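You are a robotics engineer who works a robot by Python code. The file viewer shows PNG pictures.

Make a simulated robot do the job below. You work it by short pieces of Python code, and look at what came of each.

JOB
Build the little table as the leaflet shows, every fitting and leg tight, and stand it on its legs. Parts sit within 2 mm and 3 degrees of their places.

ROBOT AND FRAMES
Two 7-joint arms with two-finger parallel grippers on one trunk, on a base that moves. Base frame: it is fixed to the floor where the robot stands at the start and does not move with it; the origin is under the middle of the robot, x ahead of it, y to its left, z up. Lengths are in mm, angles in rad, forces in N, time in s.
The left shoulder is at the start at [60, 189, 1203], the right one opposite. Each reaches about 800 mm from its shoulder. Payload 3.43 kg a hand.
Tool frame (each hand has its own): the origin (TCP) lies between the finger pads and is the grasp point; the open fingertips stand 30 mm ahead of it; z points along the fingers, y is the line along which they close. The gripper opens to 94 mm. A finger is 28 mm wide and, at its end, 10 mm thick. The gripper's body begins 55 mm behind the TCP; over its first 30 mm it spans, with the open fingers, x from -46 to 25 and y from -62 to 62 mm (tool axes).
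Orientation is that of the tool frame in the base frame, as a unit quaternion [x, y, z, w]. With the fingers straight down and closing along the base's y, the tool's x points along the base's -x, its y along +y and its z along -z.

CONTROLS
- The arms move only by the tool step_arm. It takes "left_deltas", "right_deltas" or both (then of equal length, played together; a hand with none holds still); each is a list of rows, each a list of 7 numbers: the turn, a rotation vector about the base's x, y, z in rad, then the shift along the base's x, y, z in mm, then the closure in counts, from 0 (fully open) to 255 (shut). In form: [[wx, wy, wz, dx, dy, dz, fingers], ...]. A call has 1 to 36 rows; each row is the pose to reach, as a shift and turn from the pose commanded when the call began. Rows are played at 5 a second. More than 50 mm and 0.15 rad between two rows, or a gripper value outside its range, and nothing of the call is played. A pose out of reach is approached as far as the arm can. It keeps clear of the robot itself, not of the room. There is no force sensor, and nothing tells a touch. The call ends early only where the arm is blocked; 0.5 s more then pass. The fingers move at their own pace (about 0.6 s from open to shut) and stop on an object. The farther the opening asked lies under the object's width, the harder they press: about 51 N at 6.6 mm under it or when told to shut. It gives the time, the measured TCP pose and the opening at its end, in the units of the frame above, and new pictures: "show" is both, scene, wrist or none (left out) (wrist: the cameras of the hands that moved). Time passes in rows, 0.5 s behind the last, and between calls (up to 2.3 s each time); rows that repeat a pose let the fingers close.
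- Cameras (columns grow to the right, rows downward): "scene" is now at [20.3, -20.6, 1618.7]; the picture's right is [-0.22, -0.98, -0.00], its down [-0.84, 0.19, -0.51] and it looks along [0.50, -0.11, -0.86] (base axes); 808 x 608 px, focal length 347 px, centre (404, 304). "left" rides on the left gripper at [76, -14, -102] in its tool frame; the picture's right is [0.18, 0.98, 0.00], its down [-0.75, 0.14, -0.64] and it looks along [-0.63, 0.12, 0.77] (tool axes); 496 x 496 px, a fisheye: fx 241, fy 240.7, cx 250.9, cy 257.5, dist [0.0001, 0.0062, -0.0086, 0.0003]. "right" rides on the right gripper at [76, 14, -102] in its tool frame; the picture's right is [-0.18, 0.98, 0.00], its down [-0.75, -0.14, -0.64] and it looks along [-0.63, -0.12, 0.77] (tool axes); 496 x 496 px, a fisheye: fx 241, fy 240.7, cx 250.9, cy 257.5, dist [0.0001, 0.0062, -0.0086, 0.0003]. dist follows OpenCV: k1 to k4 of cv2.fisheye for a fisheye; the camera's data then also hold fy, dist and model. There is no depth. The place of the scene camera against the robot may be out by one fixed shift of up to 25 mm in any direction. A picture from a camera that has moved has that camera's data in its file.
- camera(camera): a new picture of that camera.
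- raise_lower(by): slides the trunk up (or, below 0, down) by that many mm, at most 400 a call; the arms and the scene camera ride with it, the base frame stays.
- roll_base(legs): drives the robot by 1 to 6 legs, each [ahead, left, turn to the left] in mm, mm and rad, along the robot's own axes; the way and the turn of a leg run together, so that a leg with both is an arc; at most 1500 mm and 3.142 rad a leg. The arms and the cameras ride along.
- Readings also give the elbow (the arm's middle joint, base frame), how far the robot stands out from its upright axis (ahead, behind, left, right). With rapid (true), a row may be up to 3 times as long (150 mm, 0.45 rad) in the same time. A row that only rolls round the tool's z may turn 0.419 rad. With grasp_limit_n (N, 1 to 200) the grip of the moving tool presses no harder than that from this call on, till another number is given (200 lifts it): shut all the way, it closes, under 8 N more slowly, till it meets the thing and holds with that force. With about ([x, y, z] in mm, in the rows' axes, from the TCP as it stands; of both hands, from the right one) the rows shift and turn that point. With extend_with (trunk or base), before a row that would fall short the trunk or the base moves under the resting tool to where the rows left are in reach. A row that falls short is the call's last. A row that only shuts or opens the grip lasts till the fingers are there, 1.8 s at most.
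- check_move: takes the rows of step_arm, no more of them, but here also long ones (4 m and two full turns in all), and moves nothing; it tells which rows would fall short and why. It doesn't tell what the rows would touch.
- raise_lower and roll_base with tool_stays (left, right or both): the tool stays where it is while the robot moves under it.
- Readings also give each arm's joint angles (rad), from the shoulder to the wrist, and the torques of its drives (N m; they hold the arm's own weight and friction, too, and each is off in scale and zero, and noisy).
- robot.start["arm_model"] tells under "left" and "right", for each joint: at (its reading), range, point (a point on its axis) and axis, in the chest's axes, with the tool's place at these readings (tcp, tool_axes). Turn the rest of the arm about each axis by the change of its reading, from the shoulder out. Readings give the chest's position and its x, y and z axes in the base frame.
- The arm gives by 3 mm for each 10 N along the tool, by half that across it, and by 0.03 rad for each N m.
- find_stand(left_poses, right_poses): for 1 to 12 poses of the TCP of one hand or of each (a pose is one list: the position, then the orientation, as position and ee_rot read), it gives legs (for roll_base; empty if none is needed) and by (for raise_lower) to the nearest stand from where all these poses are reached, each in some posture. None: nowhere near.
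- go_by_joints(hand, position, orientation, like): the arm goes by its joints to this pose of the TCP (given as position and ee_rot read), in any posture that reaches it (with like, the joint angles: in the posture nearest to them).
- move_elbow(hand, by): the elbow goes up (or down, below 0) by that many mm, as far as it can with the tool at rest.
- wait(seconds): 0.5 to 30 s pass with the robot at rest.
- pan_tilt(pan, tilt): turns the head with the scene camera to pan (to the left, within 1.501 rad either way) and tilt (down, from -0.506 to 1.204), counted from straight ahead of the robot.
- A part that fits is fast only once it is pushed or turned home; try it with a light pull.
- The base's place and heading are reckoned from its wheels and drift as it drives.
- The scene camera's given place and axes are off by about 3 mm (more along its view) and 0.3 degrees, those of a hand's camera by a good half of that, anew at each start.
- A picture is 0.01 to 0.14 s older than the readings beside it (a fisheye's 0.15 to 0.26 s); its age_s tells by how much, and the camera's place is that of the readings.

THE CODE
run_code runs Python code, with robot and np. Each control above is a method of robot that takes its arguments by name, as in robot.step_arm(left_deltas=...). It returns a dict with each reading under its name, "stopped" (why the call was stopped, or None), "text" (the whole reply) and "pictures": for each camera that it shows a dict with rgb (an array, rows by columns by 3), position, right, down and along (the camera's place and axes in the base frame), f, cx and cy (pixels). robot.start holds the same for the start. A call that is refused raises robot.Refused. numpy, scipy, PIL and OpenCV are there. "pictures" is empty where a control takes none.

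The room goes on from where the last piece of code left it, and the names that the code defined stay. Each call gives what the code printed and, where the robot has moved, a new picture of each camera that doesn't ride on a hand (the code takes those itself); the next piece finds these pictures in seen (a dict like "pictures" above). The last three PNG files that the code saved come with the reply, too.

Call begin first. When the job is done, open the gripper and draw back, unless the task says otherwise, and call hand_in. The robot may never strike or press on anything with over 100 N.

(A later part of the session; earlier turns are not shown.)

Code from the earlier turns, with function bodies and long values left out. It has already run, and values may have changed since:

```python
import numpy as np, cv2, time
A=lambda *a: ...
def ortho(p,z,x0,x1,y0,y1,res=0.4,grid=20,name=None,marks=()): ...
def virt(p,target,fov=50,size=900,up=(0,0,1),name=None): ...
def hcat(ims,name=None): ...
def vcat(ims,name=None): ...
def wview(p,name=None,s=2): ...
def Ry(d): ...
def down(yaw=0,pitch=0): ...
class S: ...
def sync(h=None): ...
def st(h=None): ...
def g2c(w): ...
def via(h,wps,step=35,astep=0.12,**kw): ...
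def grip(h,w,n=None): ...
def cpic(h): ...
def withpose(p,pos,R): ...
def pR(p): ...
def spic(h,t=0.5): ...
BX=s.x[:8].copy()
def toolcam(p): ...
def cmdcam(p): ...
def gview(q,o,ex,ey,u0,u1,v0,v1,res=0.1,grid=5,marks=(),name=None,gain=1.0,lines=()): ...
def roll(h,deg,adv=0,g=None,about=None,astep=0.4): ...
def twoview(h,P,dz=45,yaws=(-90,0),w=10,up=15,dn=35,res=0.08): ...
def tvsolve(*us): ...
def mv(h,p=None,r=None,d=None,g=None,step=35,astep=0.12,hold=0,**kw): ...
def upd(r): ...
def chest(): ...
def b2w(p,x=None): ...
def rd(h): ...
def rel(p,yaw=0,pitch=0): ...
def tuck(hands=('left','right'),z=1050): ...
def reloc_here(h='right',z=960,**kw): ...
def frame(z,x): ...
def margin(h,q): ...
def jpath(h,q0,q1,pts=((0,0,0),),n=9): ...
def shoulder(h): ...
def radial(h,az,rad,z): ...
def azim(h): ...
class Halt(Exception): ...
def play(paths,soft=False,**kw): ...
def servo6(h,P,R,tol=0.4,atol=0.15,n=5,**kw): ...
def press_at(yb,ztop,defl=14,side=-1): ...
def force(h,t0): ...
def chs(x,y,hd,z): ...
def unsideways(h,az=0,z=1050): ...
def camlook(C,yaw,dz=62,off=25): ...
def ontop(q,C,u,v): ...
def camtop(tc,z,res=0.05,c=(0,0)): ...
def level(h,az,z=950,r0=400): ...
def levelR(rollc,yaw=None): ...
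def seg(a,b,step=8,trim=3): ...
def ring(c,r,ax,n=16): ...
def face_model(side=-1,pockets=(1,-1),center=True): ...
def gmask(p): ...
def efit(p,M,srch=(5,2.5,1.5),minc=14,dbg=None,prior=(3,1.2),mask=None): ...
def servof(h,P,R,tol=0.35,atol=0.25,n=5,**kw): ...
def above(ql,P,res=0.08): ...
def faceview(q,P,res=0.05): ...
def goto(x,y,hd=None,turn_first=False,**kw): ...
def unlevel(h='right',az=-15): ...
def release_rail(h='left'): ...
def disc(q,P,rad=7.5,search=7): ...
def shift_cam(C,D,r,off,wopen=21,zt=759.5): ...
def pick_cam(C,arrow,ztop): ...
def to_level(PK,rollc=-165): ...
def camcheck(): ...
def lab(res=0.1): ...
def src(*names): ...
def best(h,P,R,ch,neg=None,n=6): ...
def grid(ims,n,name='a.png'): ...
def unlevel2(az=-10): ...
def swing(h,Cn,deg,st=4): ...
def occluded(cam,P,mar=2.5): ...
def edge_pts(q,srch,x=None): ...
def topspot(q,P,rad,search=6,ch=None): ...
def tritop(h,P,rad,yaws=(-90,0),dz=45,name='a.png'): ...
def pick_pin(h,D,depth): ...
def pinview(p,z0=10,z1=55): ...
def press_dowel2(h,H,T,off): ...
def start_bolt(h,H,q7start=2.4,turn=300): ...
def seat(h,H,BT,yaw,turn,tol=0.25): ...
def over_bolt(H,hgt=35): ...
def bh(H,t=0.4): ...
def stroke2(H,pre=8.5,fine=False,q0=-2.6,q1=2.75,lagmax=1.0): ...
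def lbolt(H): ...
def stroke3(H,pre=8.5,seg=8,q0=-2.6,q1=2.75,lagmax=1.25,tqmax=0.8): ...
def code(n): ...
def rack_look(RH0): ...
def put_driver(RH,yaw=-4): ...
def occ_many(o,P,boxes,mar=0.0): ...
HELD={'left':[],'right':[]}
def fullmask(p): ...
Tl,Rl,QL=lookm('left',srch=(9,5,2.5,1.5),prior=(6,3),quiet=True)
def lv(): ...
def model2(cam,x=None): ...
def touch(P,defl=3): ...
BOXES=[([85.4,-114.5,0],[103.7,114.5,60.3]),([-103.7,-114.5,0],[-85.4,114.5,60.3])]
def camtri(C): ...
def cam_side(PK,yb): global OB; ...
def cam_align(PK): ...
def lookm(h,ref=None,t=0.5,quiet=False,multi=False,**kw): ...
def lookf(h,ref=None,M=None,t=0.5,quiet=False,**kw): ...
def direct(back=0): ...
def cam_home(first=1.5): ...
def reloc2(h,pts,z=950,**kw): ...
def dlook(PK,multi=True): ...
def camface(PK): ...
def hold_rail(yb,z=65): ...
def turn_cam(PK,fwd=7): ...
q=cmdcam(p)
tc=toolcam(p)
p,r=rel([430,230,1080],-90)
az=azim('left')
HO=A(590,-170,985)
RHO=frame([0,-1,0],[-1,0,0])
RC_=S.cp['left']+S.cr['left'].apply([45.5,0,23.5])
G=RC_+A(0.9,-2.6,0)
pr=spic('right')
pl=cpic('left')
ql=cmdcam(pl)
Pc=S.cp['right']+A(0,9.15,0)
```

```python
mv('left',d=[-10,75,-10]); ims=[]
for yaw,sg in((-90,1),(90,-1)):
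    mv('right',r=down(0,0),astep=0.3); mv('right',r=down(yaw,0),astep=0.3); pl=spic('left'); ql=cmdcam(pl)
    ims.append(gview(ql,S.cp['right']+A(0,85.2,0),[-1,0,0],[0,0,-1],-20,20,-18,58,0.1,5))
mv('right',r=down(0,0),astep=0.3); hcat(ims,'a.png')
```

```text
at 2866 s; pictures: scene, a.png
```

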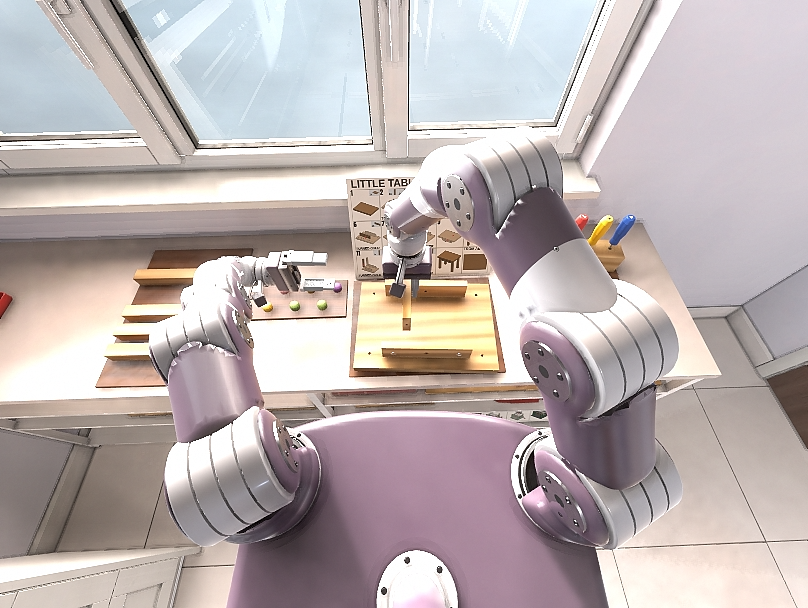

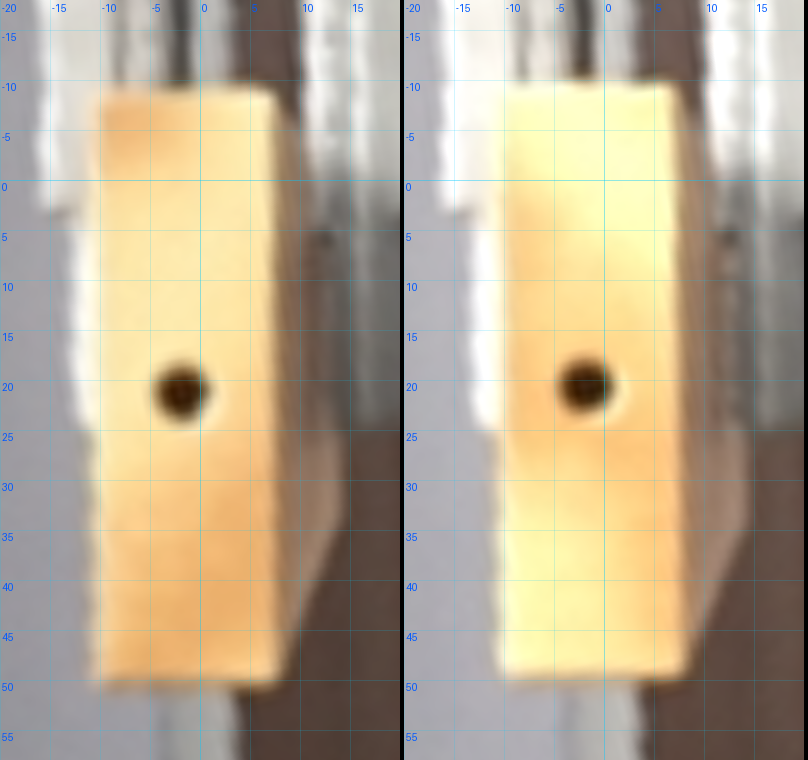

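```python
HELD['right']=[([-85.3,-9.2,-10],[85.3,9.2,50])]; LO={'left':np.zeros(3),'right':np.zeros(3)}
C0=b2w([0,0,0]); r0=down(BX[3],0)
grip('left',60); mv('left',[640,40,930]); mv('left',[640,-20,865],step=15)
mv('right',C0+A(0,0,150),r0); mv('right',C0+A(0,0,116),step=10); lookm('right',C0,multi=True)
T,R,q=servo6('right',C0+A(0,0,113),r0,tol=0.3,atol=0.15,n=5); lookm('right',C0,dbg='b.png')
Tl,Rl,QL=lookm('left',multi=True,srch=(8,4,2.5,1.5),prior=(6,3))
def cv_():
    ql=withpose(cpic('left'),QL['position'],pR(QL))
    return hcat([gview(ql,b2w([s_*85.4,9.15,0]),[-1,0,0],[0,0,-1],-14,14,-80,-40,0.08) for s_ in(1,-1)])
hcat([cv_(),gview(q,b2w([-85.4,0,61.5]),[0,-1,0],[-1,0,0],-22,22,-15,25,0.08)],'a.png')
```

```text
TEXT: ['left hand out of reach, approached as far as the arm can: row 1 (row 1: joint 6 at its end (1 is at the shoulder); short by 7.0 mm and 0.0 rad)']
left pos [616.204  23.843 956.053] err [-23.796 -16.157  26.053] rerr(deg) [ 0.2 -0.1 -0.3] w 59.4 q [ 0.49  1.92  0.04  0.23 -1.88 -1.97  2.46] tq [  0.3 -12.4  -5.9  -4.6   0.8  -0.7   0.1] t 2867.3
Traceback (most recent call last):
  File "code243", line 3, in <module>
    grip('left',60); mv('left',[640,40,930]); mv('left',[640,-20,865],step=15)
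                     ~~^^^^^^^^^^^^^^^^^^^^^
  File "code49", line 11, in mv
    return play({h:ps},**kw)
  File "code89", line 6, in play
    if not ok and not soft: raise Halt('move failed')
                            ^^^^^^^^^^^^^^^^^^^^^^^^^
Halt: move failed
at 2867 s; pictures: scene
```

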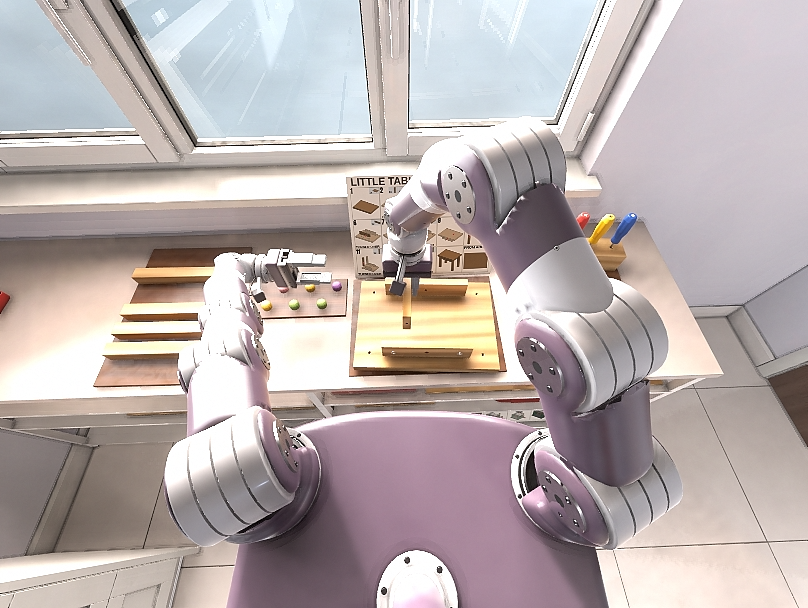

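```python
sync('left'); mv('left',[560,10,1000]); unsideways('left',10,1060)
mv('right',C0+A(0,0,150),r0); mv('right',C0+A(0,0,116),step=10); lookm('right',C0,multi=True)
T,R,q=servo6('right',C0+A(0,0,113),r0,tol=0.3,atol=0.15,n=5); lookm('right',C0,dbg='b.png')
mv('left',b2w([16,230,200]),down(-90,20),astep=0.14,g=g2c(94)); mv('left',b2w([16,170,70]),down(-90,20),step=20)
Tl,Rl,QL=lookm('left',multi=True)
def cv_():
    ql=withpose(cpic('left'),QL['position'],pR(QL))
    return hcat([gview(ql,b2w([s_*85.4,9.15,0]),[-1,0,0],[0,0,-1],-14,14,-80,-40,0.08) for s_ in(1,-1)])
hcat([cv_(),gview(q,b2w([-85.4,0,61.5]),[0,-1,0],[-1,0,0],-22,22,-15,25,0.08)],'a.png'); wview(QL,'c.png',1.5)
```

```text
left [ 0.17  0.57  0.22  1.79 -0.    0.55 -0.01]
right n 114 143 res 0.17 rel [  2.15  -0.67 116.11] true-cmd [ 2.15 -0.67  0.11] rot [0.09 0.23 0.4 ] read-cmd [0.5 1.6 0.4] w 21.6
servo6 5 err [ 0.53 -0.41  0.11] [-0.03 -0.01 -0.12] n 116 144
right n 116 144 res 0.15 rel [  0.58  -0.42 113.02] true-cmd [ 2.37 -1.35  0.05] rot [-0.02  0.3  -0.05] read-cmd [-0.  -0.3  1.4] w 21.6
left n 73 83 res 0.15 rel [594.55 -83.29 846.49] true-cmd [ 0.57 -3.87  1.9 ] rot [-0.75  0.34 -0.5 ] read-cmd [-0.5  0.1  1.8] w 94.1
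at 2893 s; pictures: scene, b.png, a.png, c.png
```

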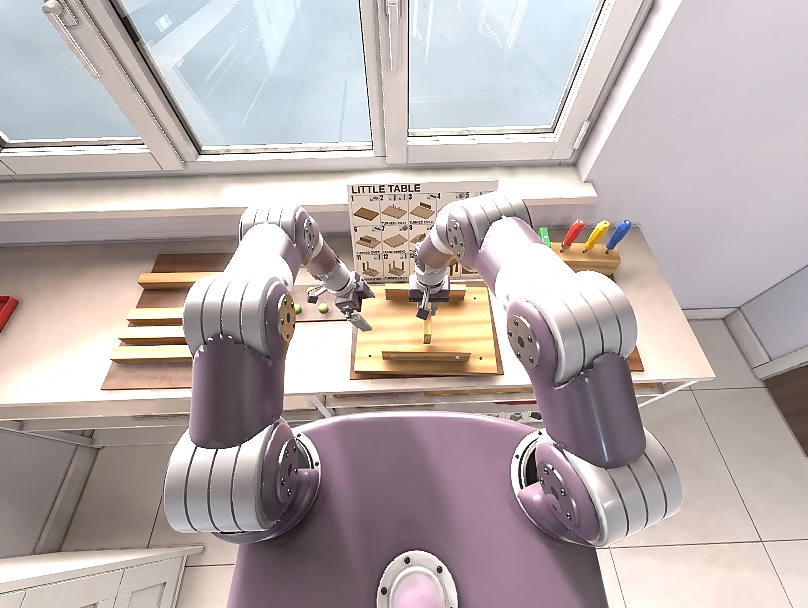

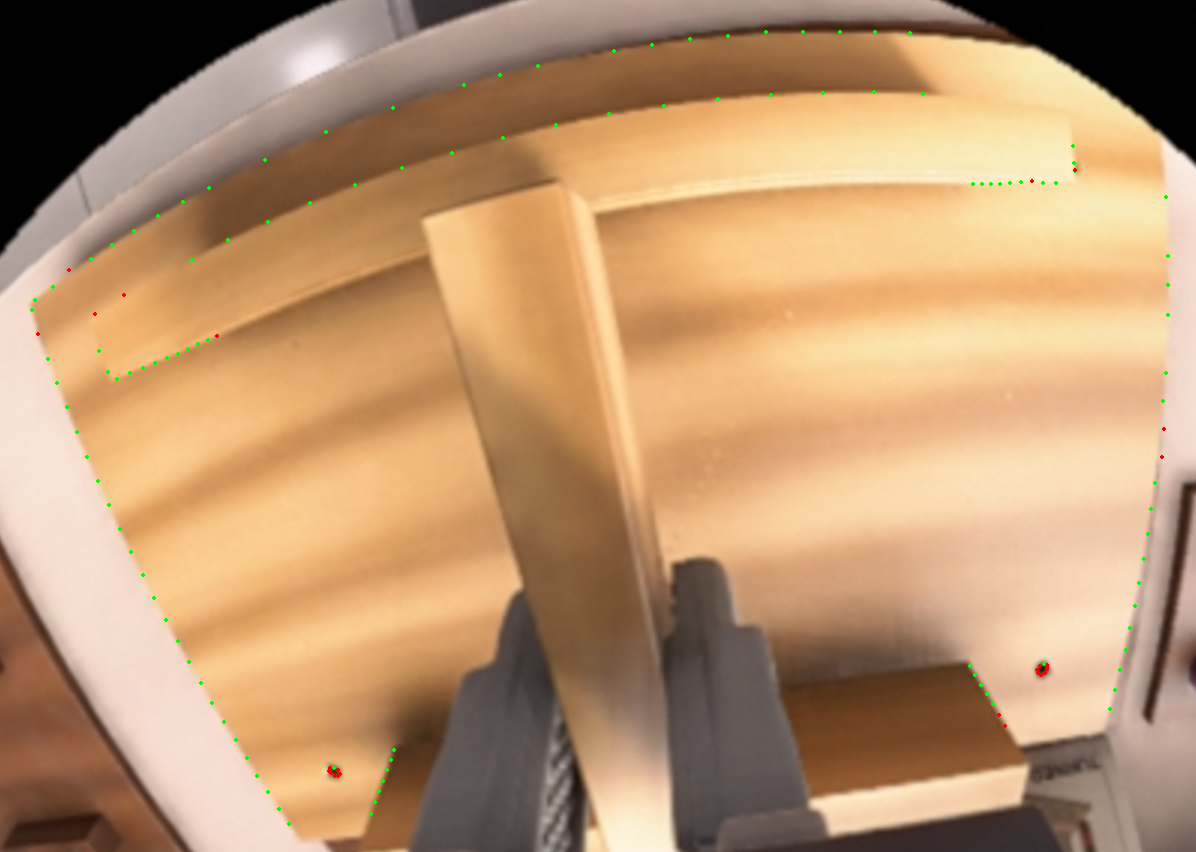

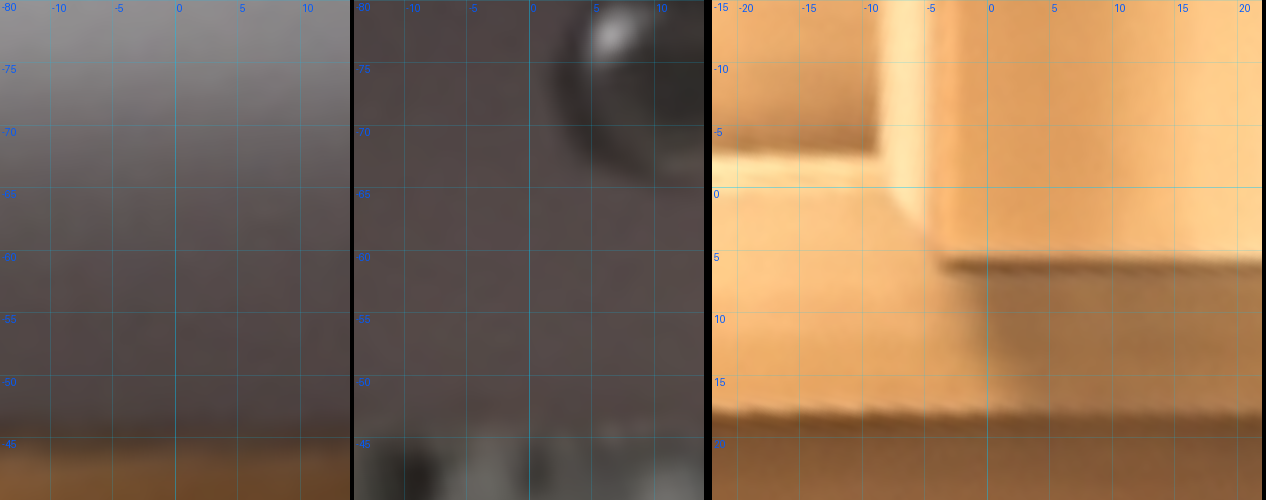

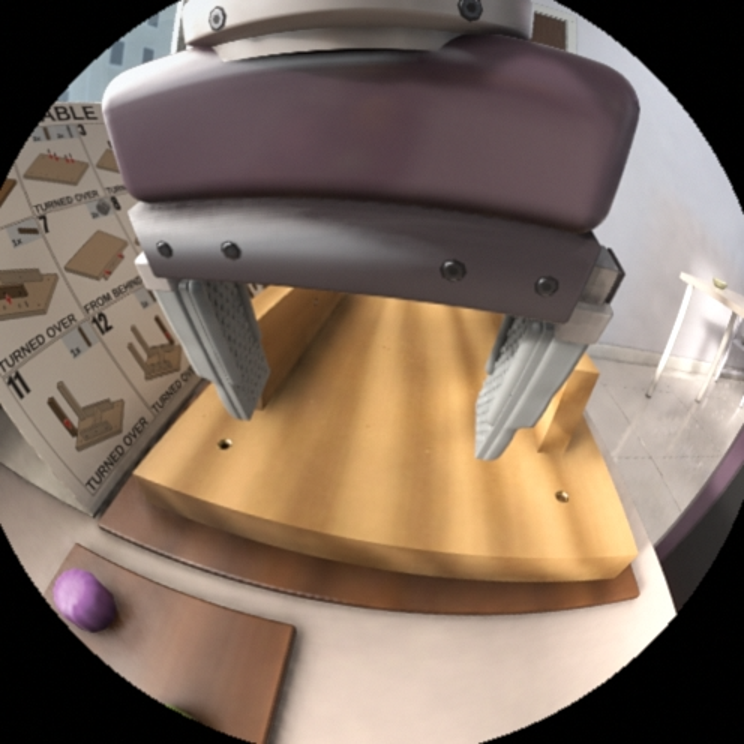

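```python
mv('left',d=[0,50,40]); rr=S.cr['right']; OFF=T-S.cp['right']
def f(): 
    T,R,q=lookm('right',quiet=True); print('rel',(T-C0).round(2),'bottom',(T+R.apply([0,0,49.5])-C0).round(2),'defl',(T-S.cp['right']-OFF).round(1),'rot',np.degrees((R*r0.inv()).as_rotvec()).round(2),q['n']); return T,R,q
mv('right',S.cp['right']+A(0,0.4,-1),Ry(0.8)*rr,step=2); f()
mv('right',d=[0,0,-2.3],step=1); f()
mv('right',d=[0.4,0,0]); mv('right',d=[0,0,-3],step=1); T,R,q=f()
gview(q,b2w([-85.4,0,60.2]),[0,-1,0],[-1,0,0],-22,22,-15,25,0.08).save('a.png')
```

```text
rel [  0.3   -0.25 112.08] bottom [-0.2  -0.27 62.59] defl [-0.2 -0.2 -0. ] rot [-0.02  0.58 -0.11] 112
rel [  0.33   0.29 110.15] bottom [-0.2   0.2  60.66] defl [-0.2  0.3  0.3] rot [-0.11  0.62 -0.11] 118
rel [ -0.39   0.44 107.06] bottom [-0.9   0.42 57.56] defl [-1.3  0.4  0.3] rot [-0.03  0.58 -0.11] 106
at 2898 s; pictures: scene, a.png
```

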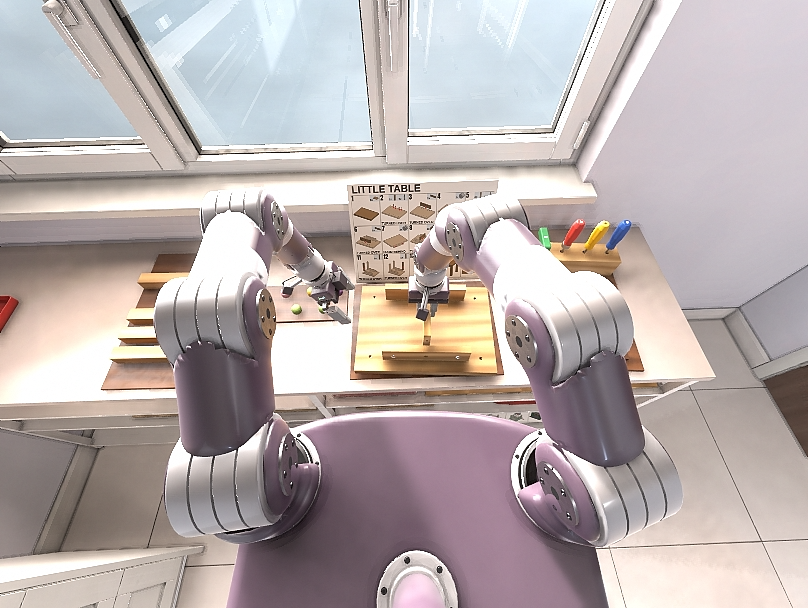

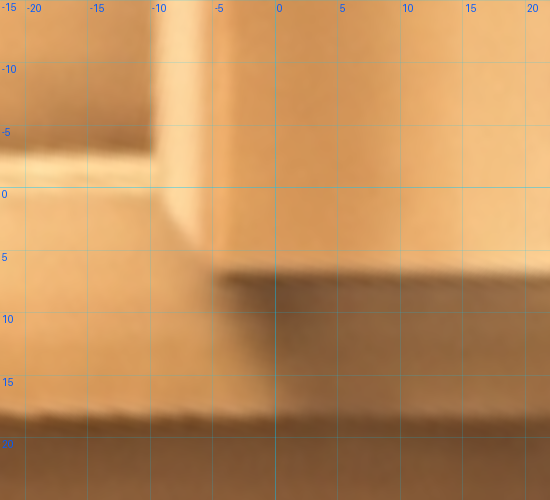

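```python
mv('right',S.cp['right']+A(0,0,-3),Ry(0.2)*rr,step=1.5); T,R,q=f()
for z in(95,80,65,55):
    e=C0+A(0,0,z)-T; mv('right',d=[0,-0.6*(T-C0)[1],e[2]],step=4); T,R,q=f()
    if (T-S.cp['right']-OFF)[2]>3: break
wview(q,'a.png',1.5)
```

```text
rel [  0.28  -0.05 103.87] bottom [ 0.11 -0.09 54.37] defl [-0.6 -0.   0.1] rot [-0.05  0.2  -0.14] 103
rel [ 0.3   1.08 95.15] bottom [ 0.14  0.93 45.65] defl [-0.6  1.1  0.2] rot [-0.17  0.18 -0.11] 96
rel [ 0.57 -0.2  79.45] bottom [ 0.43 -0.3  29.95] defl [-0.4  0.4 -0.3] rot [-0.12  0.16 -0.11] 85
rel [ 0.28  0.02 65.22] bottom [ 0.27 -0.18 15.72] defl [-0.6  0.5 -0.1] rot [-0.24  0.01 -0.1 ] 60
rel [ 0.31 -0.86 54.89] bottom [ 0.14 -0.83  5.39] defl [-0.6 -0.3 -0.2] rot [ 0.03  0.2  -0.13] 57
at 2906 s; pictures: scene, a.png
```

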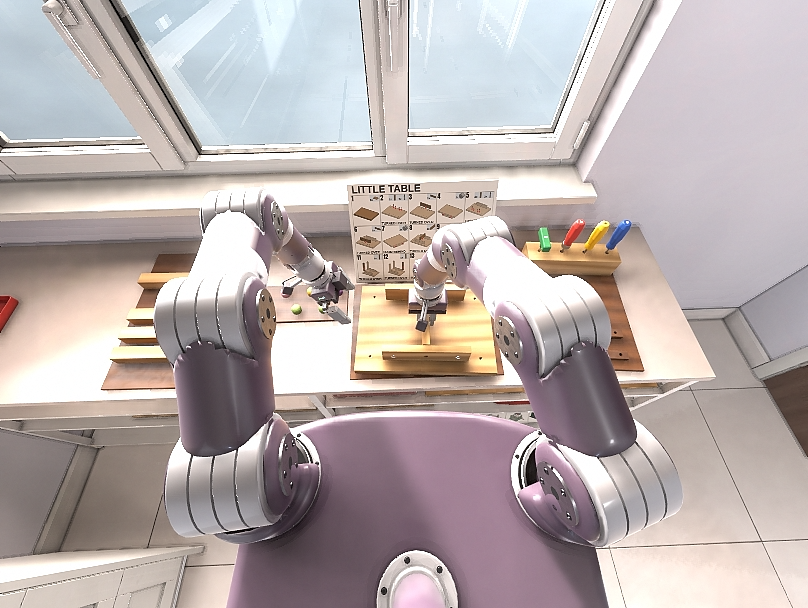

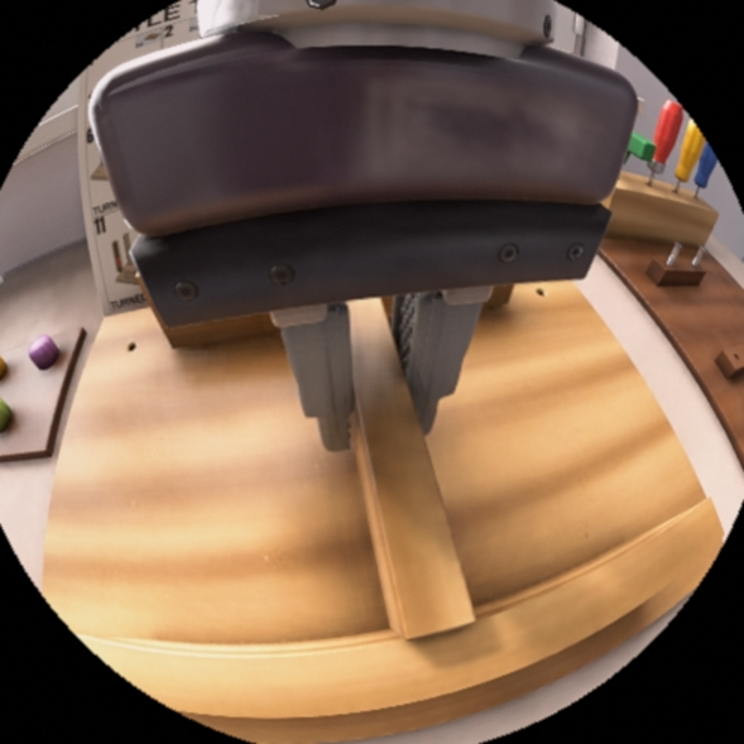

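```python
mv('right',d=[0,0.25,-4],step=2); T,R,q=f(); mv('right',d=[0,0,-2.2],step=1); T,R,q=f()
grip('right',36); mv('right',d=[0,0,55],step=8); HELD['right']=[]; grip('right',80); mv('right',d=[0,0,35])
ims=[]
for yaw in(0,170):
    if yaw: roll('right',-yaw,astep=0.3)
    T,R,q=lookm('right',C0,multi=True)
    ims.append(gview(q,b2w([0,0,59.3]),[1,0,0],[0,-1,0],-110,110,-20,20,0.12,5))
roll('right',170,astep=0.3); vcat(ims,'a.png')
```

```text
rel [ 0.33 -1.02 50.97] bottom [ 0.16 -0.97  1.47] defl [-0.6 -0.7 -0.1] rot [ 0.05  0.19 -0.17] 54
rel [ 0.34 -0.87 49.28] bottom [ 0.11 -0.83 -0.22] defl [-0.6 -0.6  0.4] rot [ 0.05  0.27 -0.14] 56
right n 111 144 res 0.17 rel [  0.22  -0.68 138.98] true-cmd [ 1.61 -1.75  0.2 ] rot [-0.11  0.35 -0.05] read-cmd [-0.4  1.1  1. ] w 79.9
right n 108 132 res 0.14 rel [  0.07   0.15 138.44] true-cmd [ 1.46 -0.92 -0.34] rot [-0.38 -0.08  0.25] read-cmd [-1.   1.6 -0.2] w 79.9
at 2918 s; pictures: scene, a.png
```

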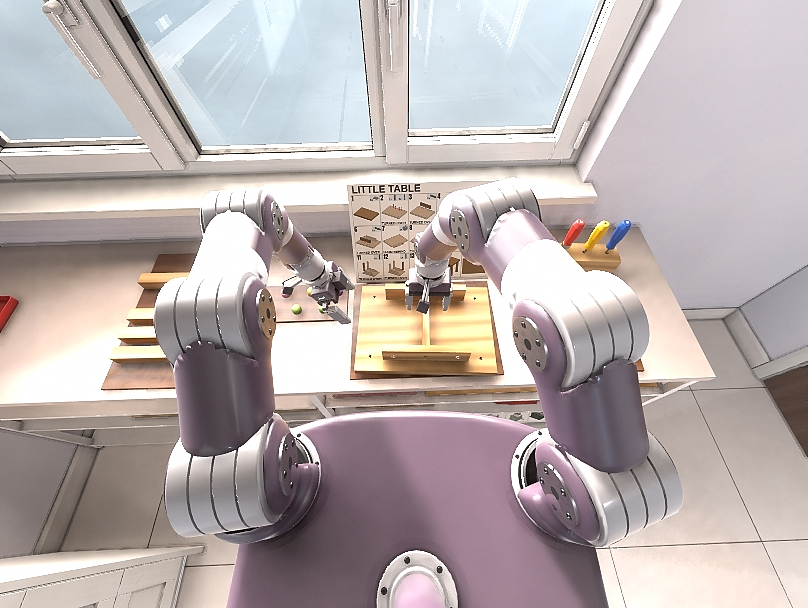

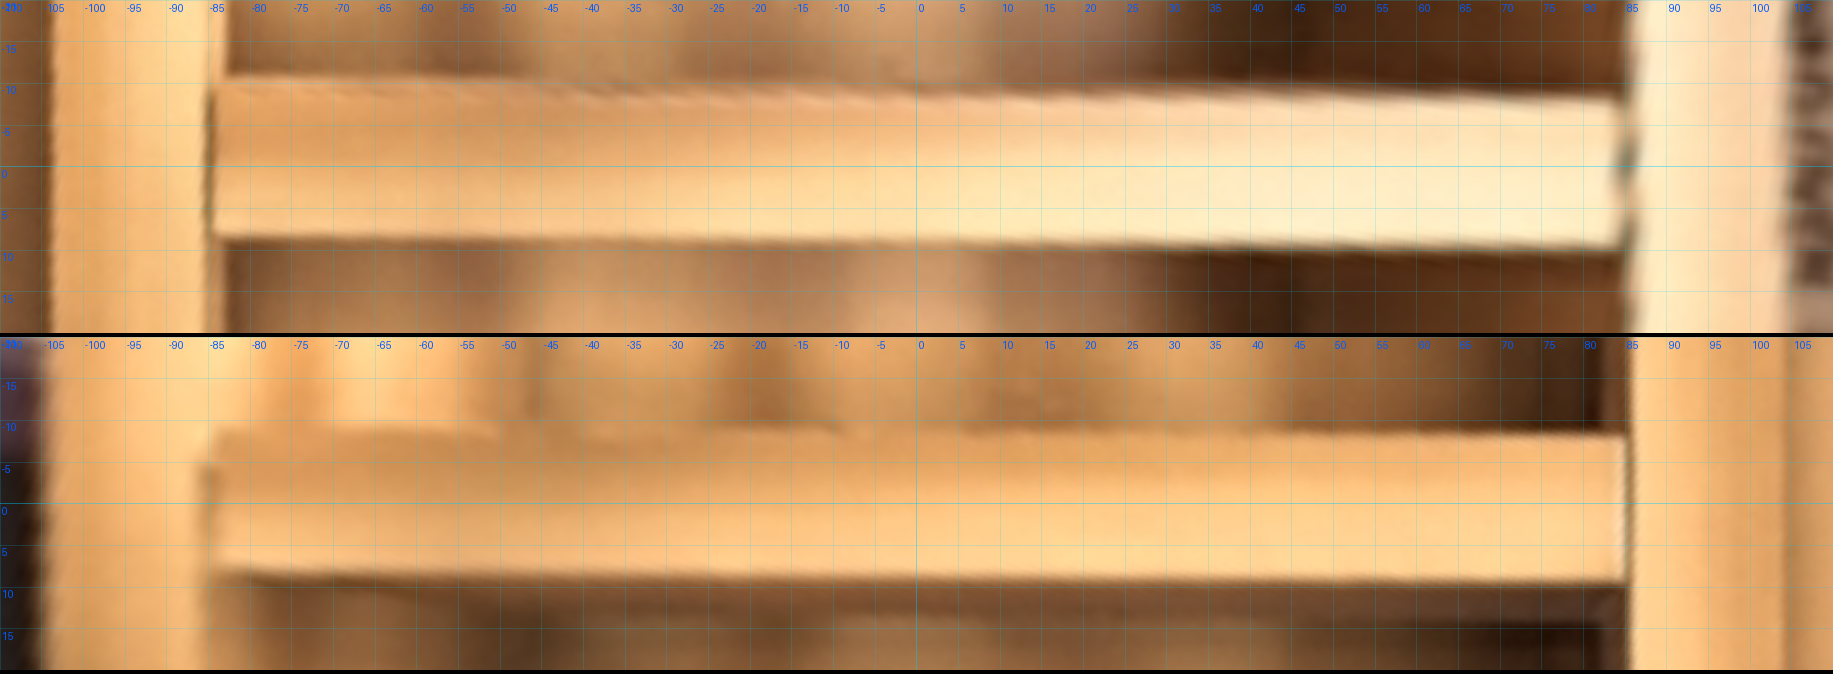

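```python
BOXES=BOXES[:2]+[([-85.2,-9,0],[85.2,9,59.3])]; RINGS=[([s_*103.7,0,30.1],3.5,[s_,0,0]) for s_ in(1,-1)]+[([s_*103.7,y_,24.2],7.4,[s_,0,0]) for y_ in(84.66,-84.66) for s_ in(1,-1)]
SKIP={3}; LO={'left':np.zeros(3),'right':np.zeros(3)}
mv('right',d=[0,0,80]); mv('left',d=[0,0,120]); tuck()
goto(135,-500,0); upd(robot.raise_lower(by=1180-chest()[0][2])); sync()
vs=reloc_here('left',980); tuck(('left',))
mv('right',[690,-650,910],down(0,0),g=g2c(80)); q=cmdcam(spic('right')); hcat([ortho(q,806,670,740,-700,-590,0.15,10),virt(q,[700,-645,785],35,700)['rgb']],'a.png')
```

```text
base [ 135.704 -500.782   -0.004] chest [-34.1, -512.0, 1255.8]
coarse [ 1.51 -2.    3.   -0.5 ]
[[ 0.67  0.08  0.75  0.38  1.   44.  ]
 [ 1.25  0.25  1.29  0.28  3.   45.  ]]
drift [-1.04  3.17  1.02 -0.17] base [ 137.51 -505.27   -0.  ]
at 2939 s; pictures: scene, a.png
```

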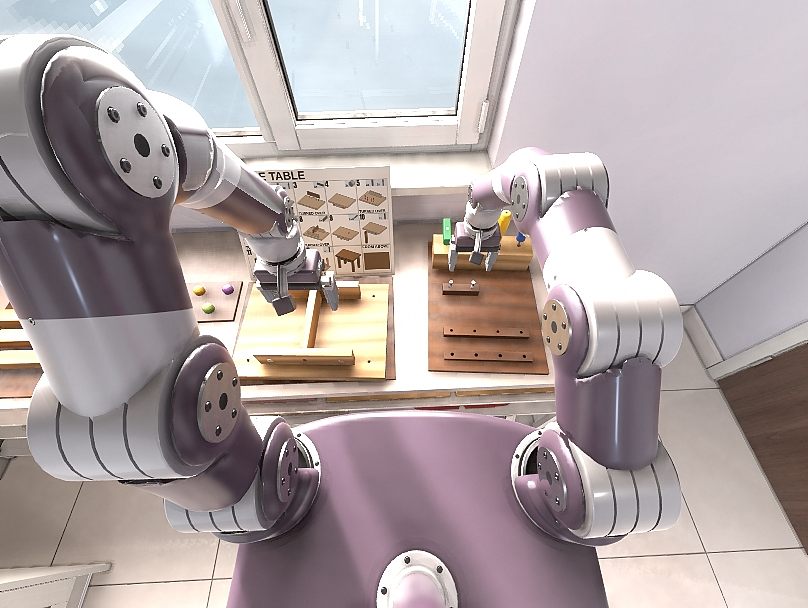

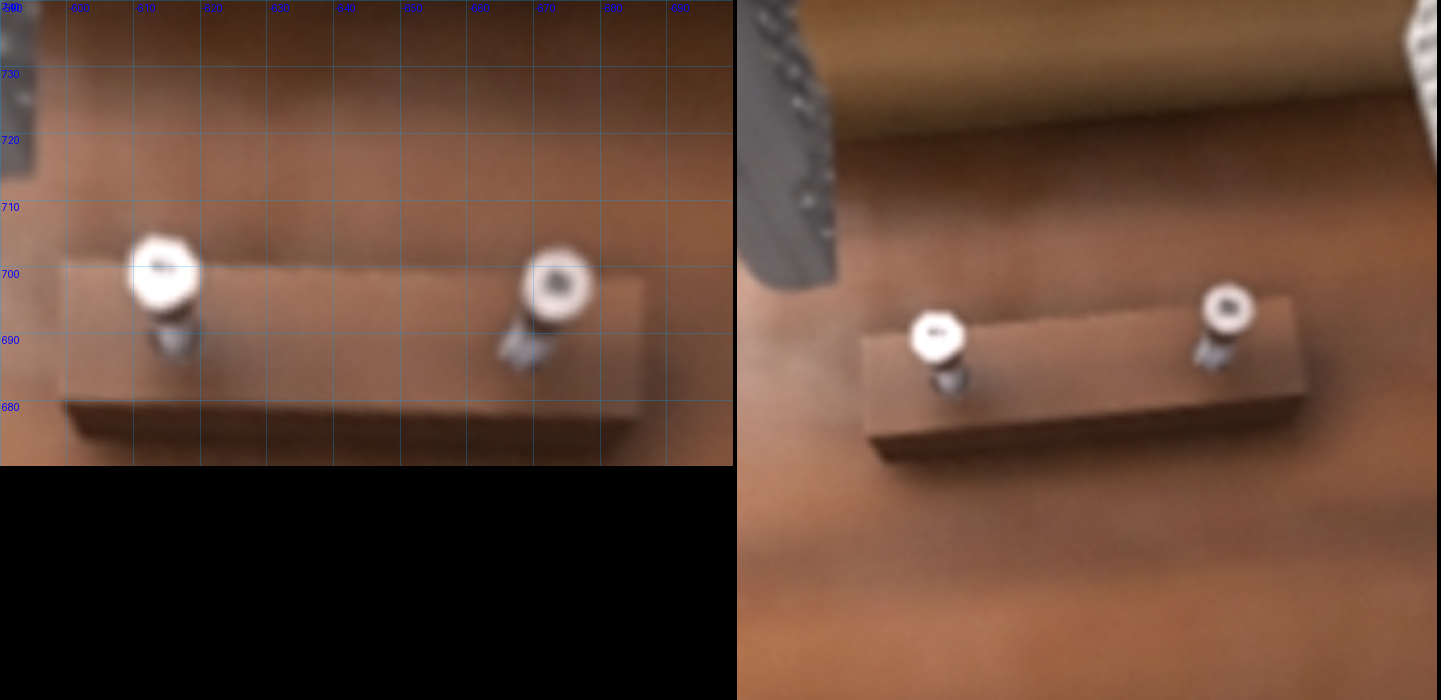

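```python
grip('right',36); S1=A(699,-614.3,806)
twoview('right',S1,dz=40,yaws=(-90,0),w=10,up=12,dn=45,res=0.07)
hcat([gview(v,S1,[0,-1,0],[-1,0,0],-10,10,-10,10,0.05) for v in S.tv[2]],'b.png')
```

```text
at 2945 s; pictures: scene, a.png, b.png
```

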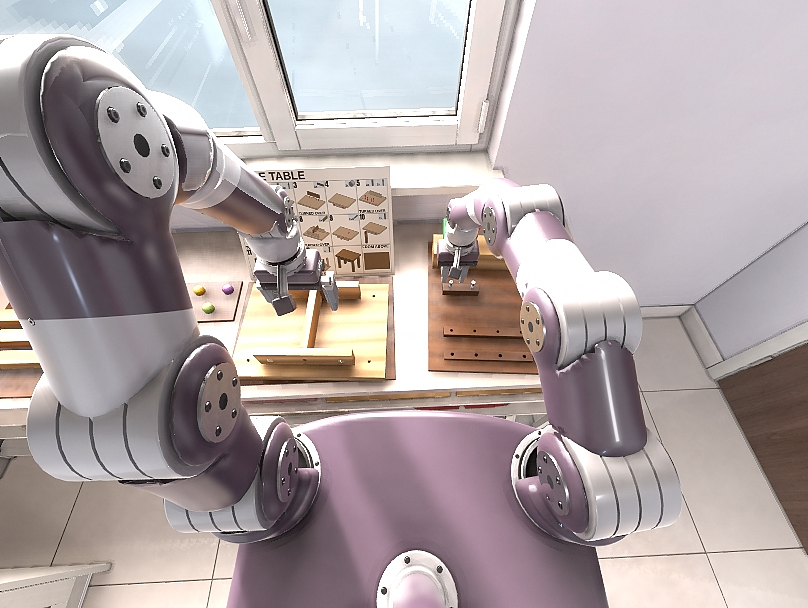

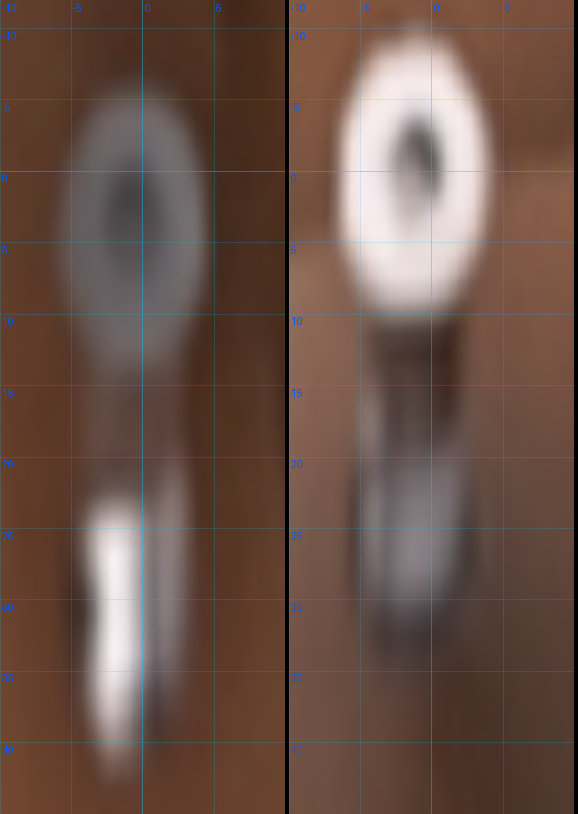

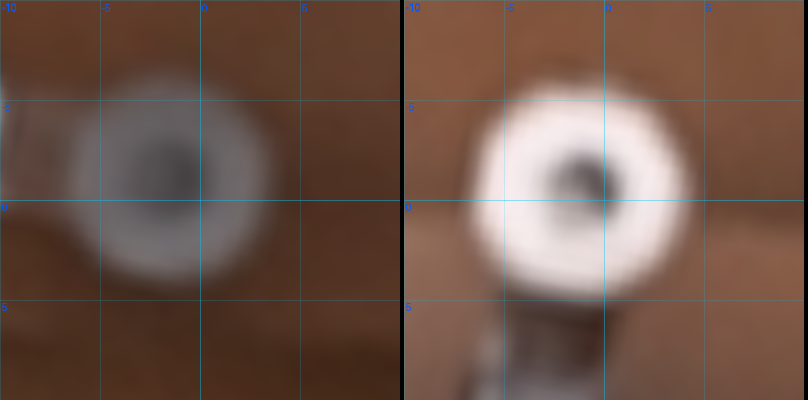

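```python
D=tvsolve(-0.7,-1.2); D[2]=805.6; print(D); grip('right',26)
ps=pick_pin('right',D,9)
hcat([pinview(p,0,75) for p in ps],'a.png')
```

```text
[ 699.939 -613.276  805.6  ]
dev(tool) [-0.7  0.   0.8] tq7 0.07 lag -0.2 q7 0.16
w 8.3 8.3
at 2952 s; pictures: scene, a.png
```

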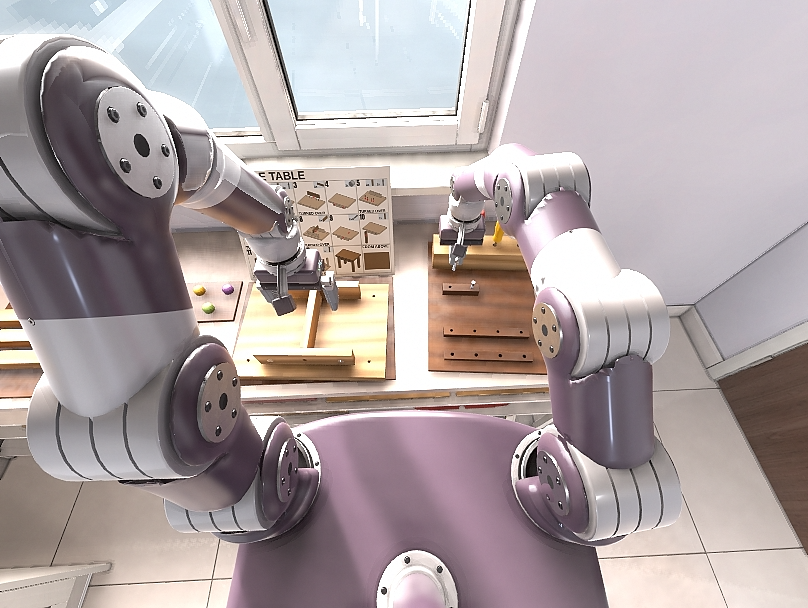

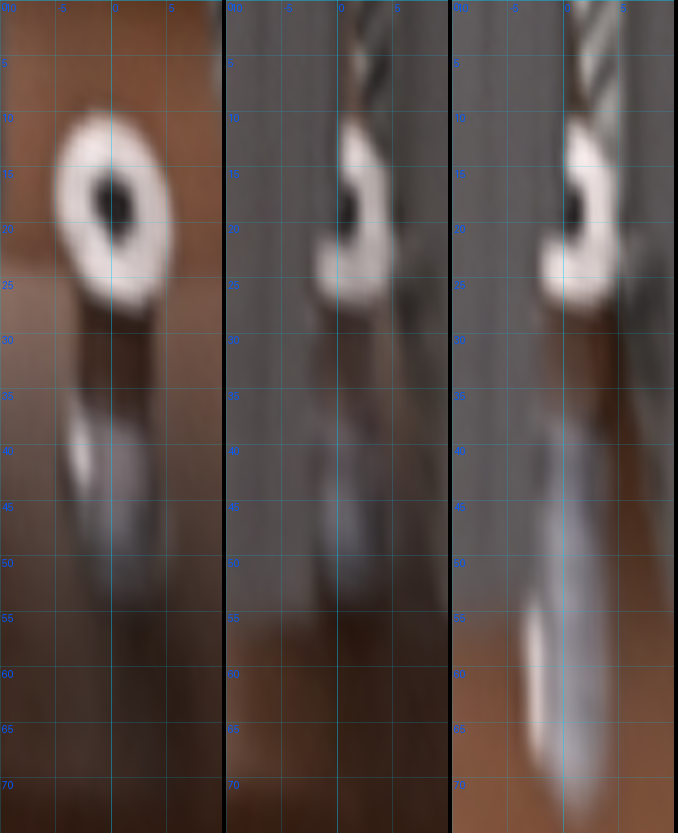

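```python
mv('right',d=[-60,0,60]); tuck()
goto(60,-450); goto(-55,-30,-55)
upd(robot.raise_lower(by=1165-chest()[0][2])); sync()
vs=reloc2('left',[(-70,50),(-90,10)],960); upd(robot.raise_lower(by=1135-chest()[0][2])); sync()
GC=b2w([-58,0,62]); mv('left',GC+A(0,0,70),down(BX[3],0),g=g2c(45)); mv('left',GC+A(0,0,36),step=12); Tl,Rl,ql=lookm('left',GC,multi=True)
mv('right',radial('right',-40,380,950),down(-40,0)); level('right',-10,950,380)
SH=b2w([-103.7,0,30.1]); ST=A(0,0,69); HELD['right']=[([-5,-5,18],[5,5,70])]
mv('right',SH+A(-69-60,0,50),levelR(0)); mv('right',SH+A(-69-12,0,25),levelR(0),step=15); print(S.q['right'])
ims=[]
for rl in(0,-90,-165):
    roll('right',rl-np.degrees((levelR(0).inv()*S.cr['right']).as_rotvec()[2]),astep=0.3); upd(robot.wait(seconds=0.5)); p=cpic('left'); ql=withpose(p,ql['position'],pR(ql))
    ims.append(gview(ql,S.cp['right']+A(2.5,0,1.5),[0,-1,0],[-1,0,0],-20,20,-80,-5,0.09))
hcat(ims,'a.png'); print(ql['position']-S.cp['right'])
```

```text
base [  62.706 -451.427   -0.006] chest [-92.3, -434.3, 1179.5]
base [-54.269 -33.174  -1.029] chest [-72.4, -5.0, 1179.6]
coarse [ 1.55  3.   -8.    0.  ]
[[ 0.03  0.3  -0.87 -0.18  2.   46.  ]
 [ 0.78 -0.12 -0.94 -0.06  3.   34.  ]]
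drift [ 3.41 -7.91 -0.91 -0.12] base [-58.154 -26.617  -0.99 ]
left n 69 85 res 0.15 rel [-1.37 -0.35 36.65] true-cmd [-1.37 -0.35  0.65] rot [-0.3   0.39  0.29] read-cmd [-0.   0.1 -0.1] w 44.9
right [-0.83  0.25  1.29  1.55  0.01 -1.35  0.  ]
[-0.81   1.164  0.962  0.723 -0.187 -1.283  0.052]
[ 48.881 -15.874 147.241]
at 2987 s; pictures: scene, a.png
```

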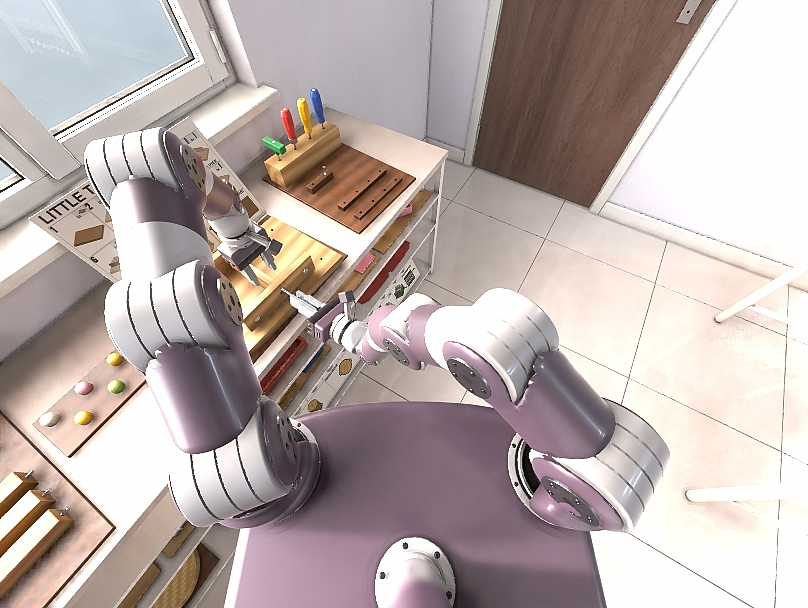

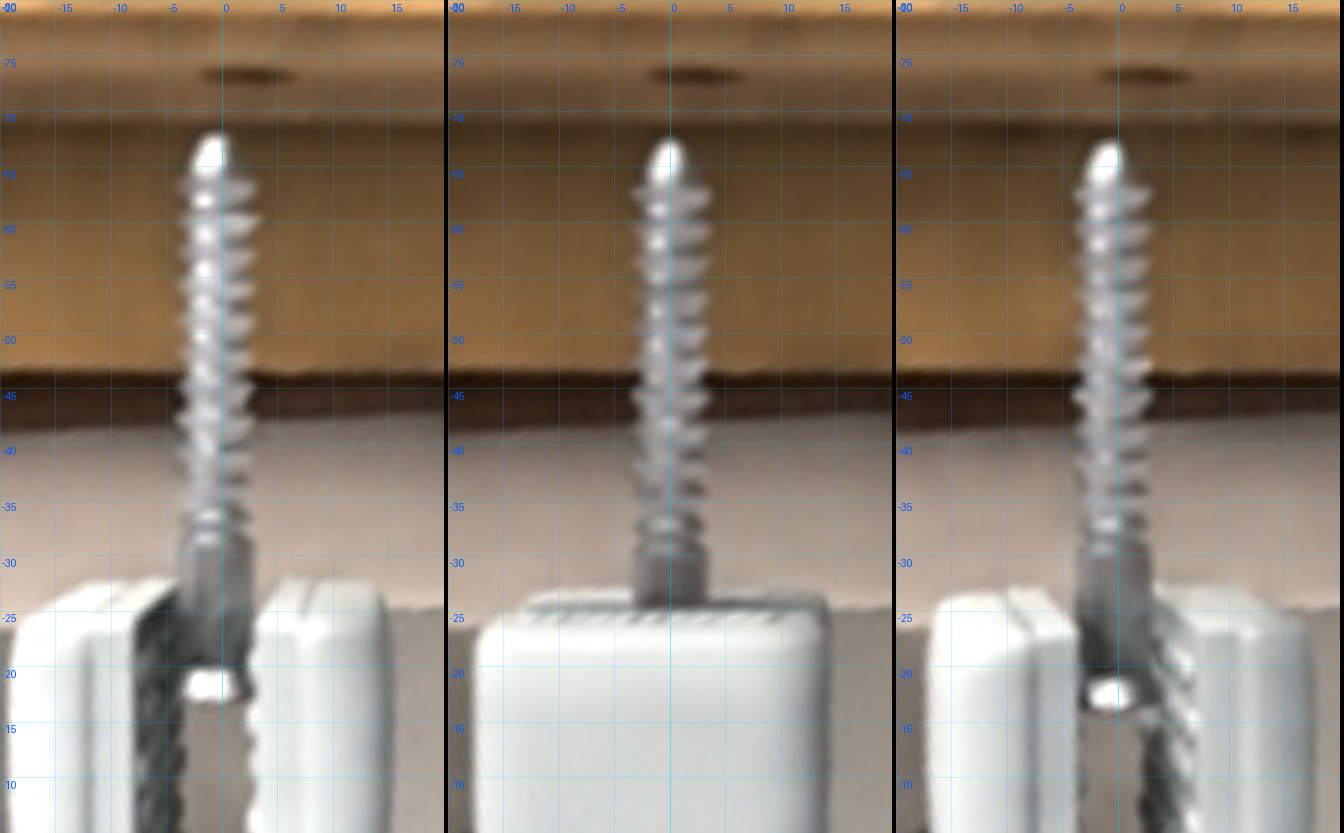

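```python
ST=A(0,0,67.5)
T,R,q=servo6('left',GC+A(0,0.3,12),down(BX[3],0),tol=0.3,atol=0.25,n=4); mv('left',d=[0,0,GC[2]-T[2]],step=6); print(grip('left',0,200)); Tl,Rl,ql=lookm('left',GC,multi=True)
roll('right',75,astep=0.3); mv('right',SH-S.cr['right'].apply(ST)+A(-7,0,0)-A(2.5,0,1.5),step=8)
def slook(P,multi=True,res=0.06):
    Tl,Rl,ql=lookm('left',quiet=True); im=gview(ql,P,[0,-1,0],[-1,0,0],-10,10,-8,32,res)
    T,R,q=lookm('right',t=0,quiet=True,multi=multi); print('tip',(T+R.apply(ST)-P).round(2),'n',q['n'],rd('right'),'left',(Tl-GC).round(1),S.w)
    return hcat([im,faceview(q,P,0.05)])
slook(SH).save('a.png')
```

```text
servo6 2 err [ 0.09 -0.24  0.1 ] [ 0.09  0.21 -0.22] n 82 97
17.2
left n 75 86 res 0.13 rel [-0.39  1.27  0.46] true-cmd [-0.99  0.26  1.15] rot [-0.14  0.73  0.33] read-cmd [-0.4  0.5  0.7] w 17.1
tip [-8.69  1.14 -0.87] n 48 dev(tool) [ 0.1  1.4 -1.1] tq7 0.05 lag -0.1 q7 -1.51 left [-0.3  1.4  0.4] {'left': 17.1, 'right': 8.7}
at 2995 s; pictures: scene, a.png
```

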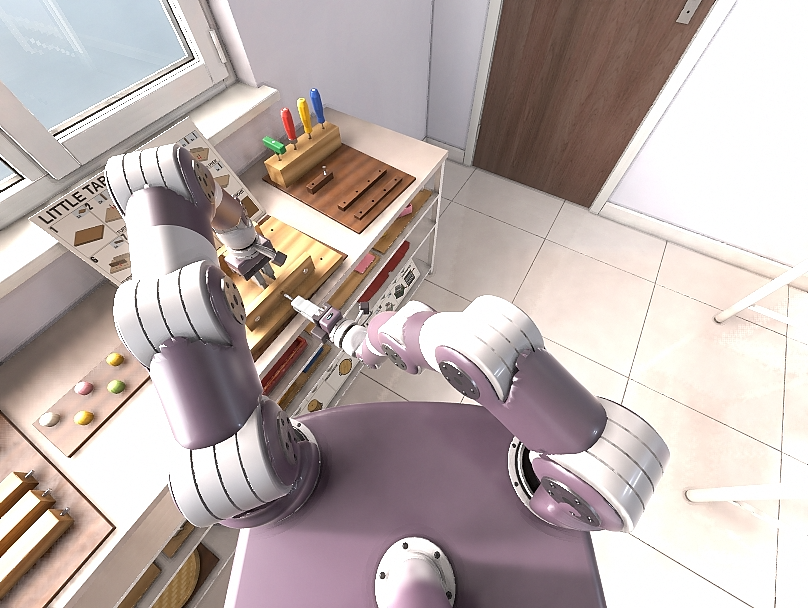

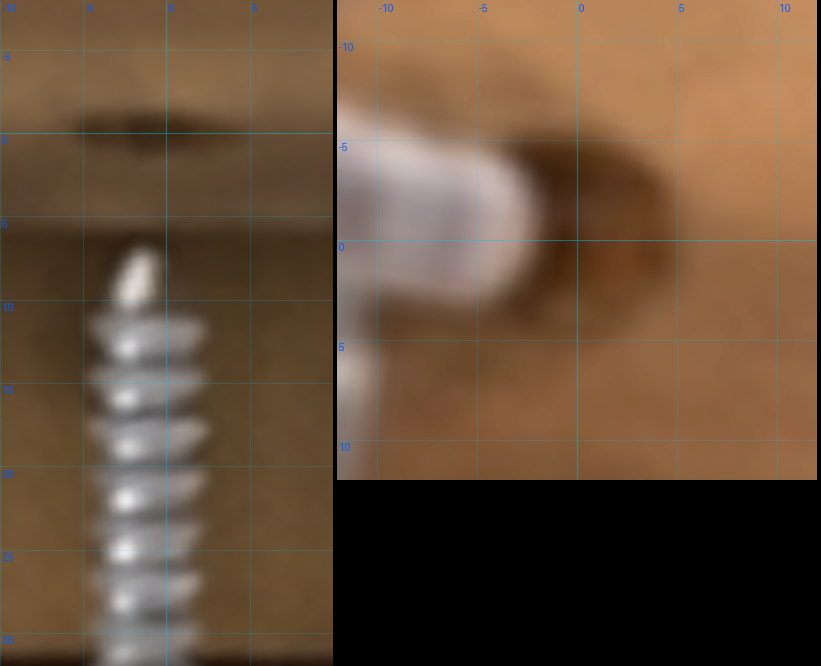

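```python
mv('right',d=[2,-0.8,0]); Tl,Rl,ql=lookm('left',GC,dbg='b.png')
hcat([gview(ql,b2w([-85.4,0,59.3]),[0,-1,0],[-1,0,0],-20,20,-25,25,0.06),gview(ql,SH,[0,-1,0],[0,0,-1],-12,12,-15,15,0.06)],'a.png')
```

```text
left n 75 87 res 0.12 rel [-0.22  1.67  0.38] true-cmd [-0.82  0.65  1.07] rot [-0.19  0.79  0.35] read-cmd [-0.4  0.5  0.8] w 17.1
at 2996 s; pictures: scene, b.png, a.png
```

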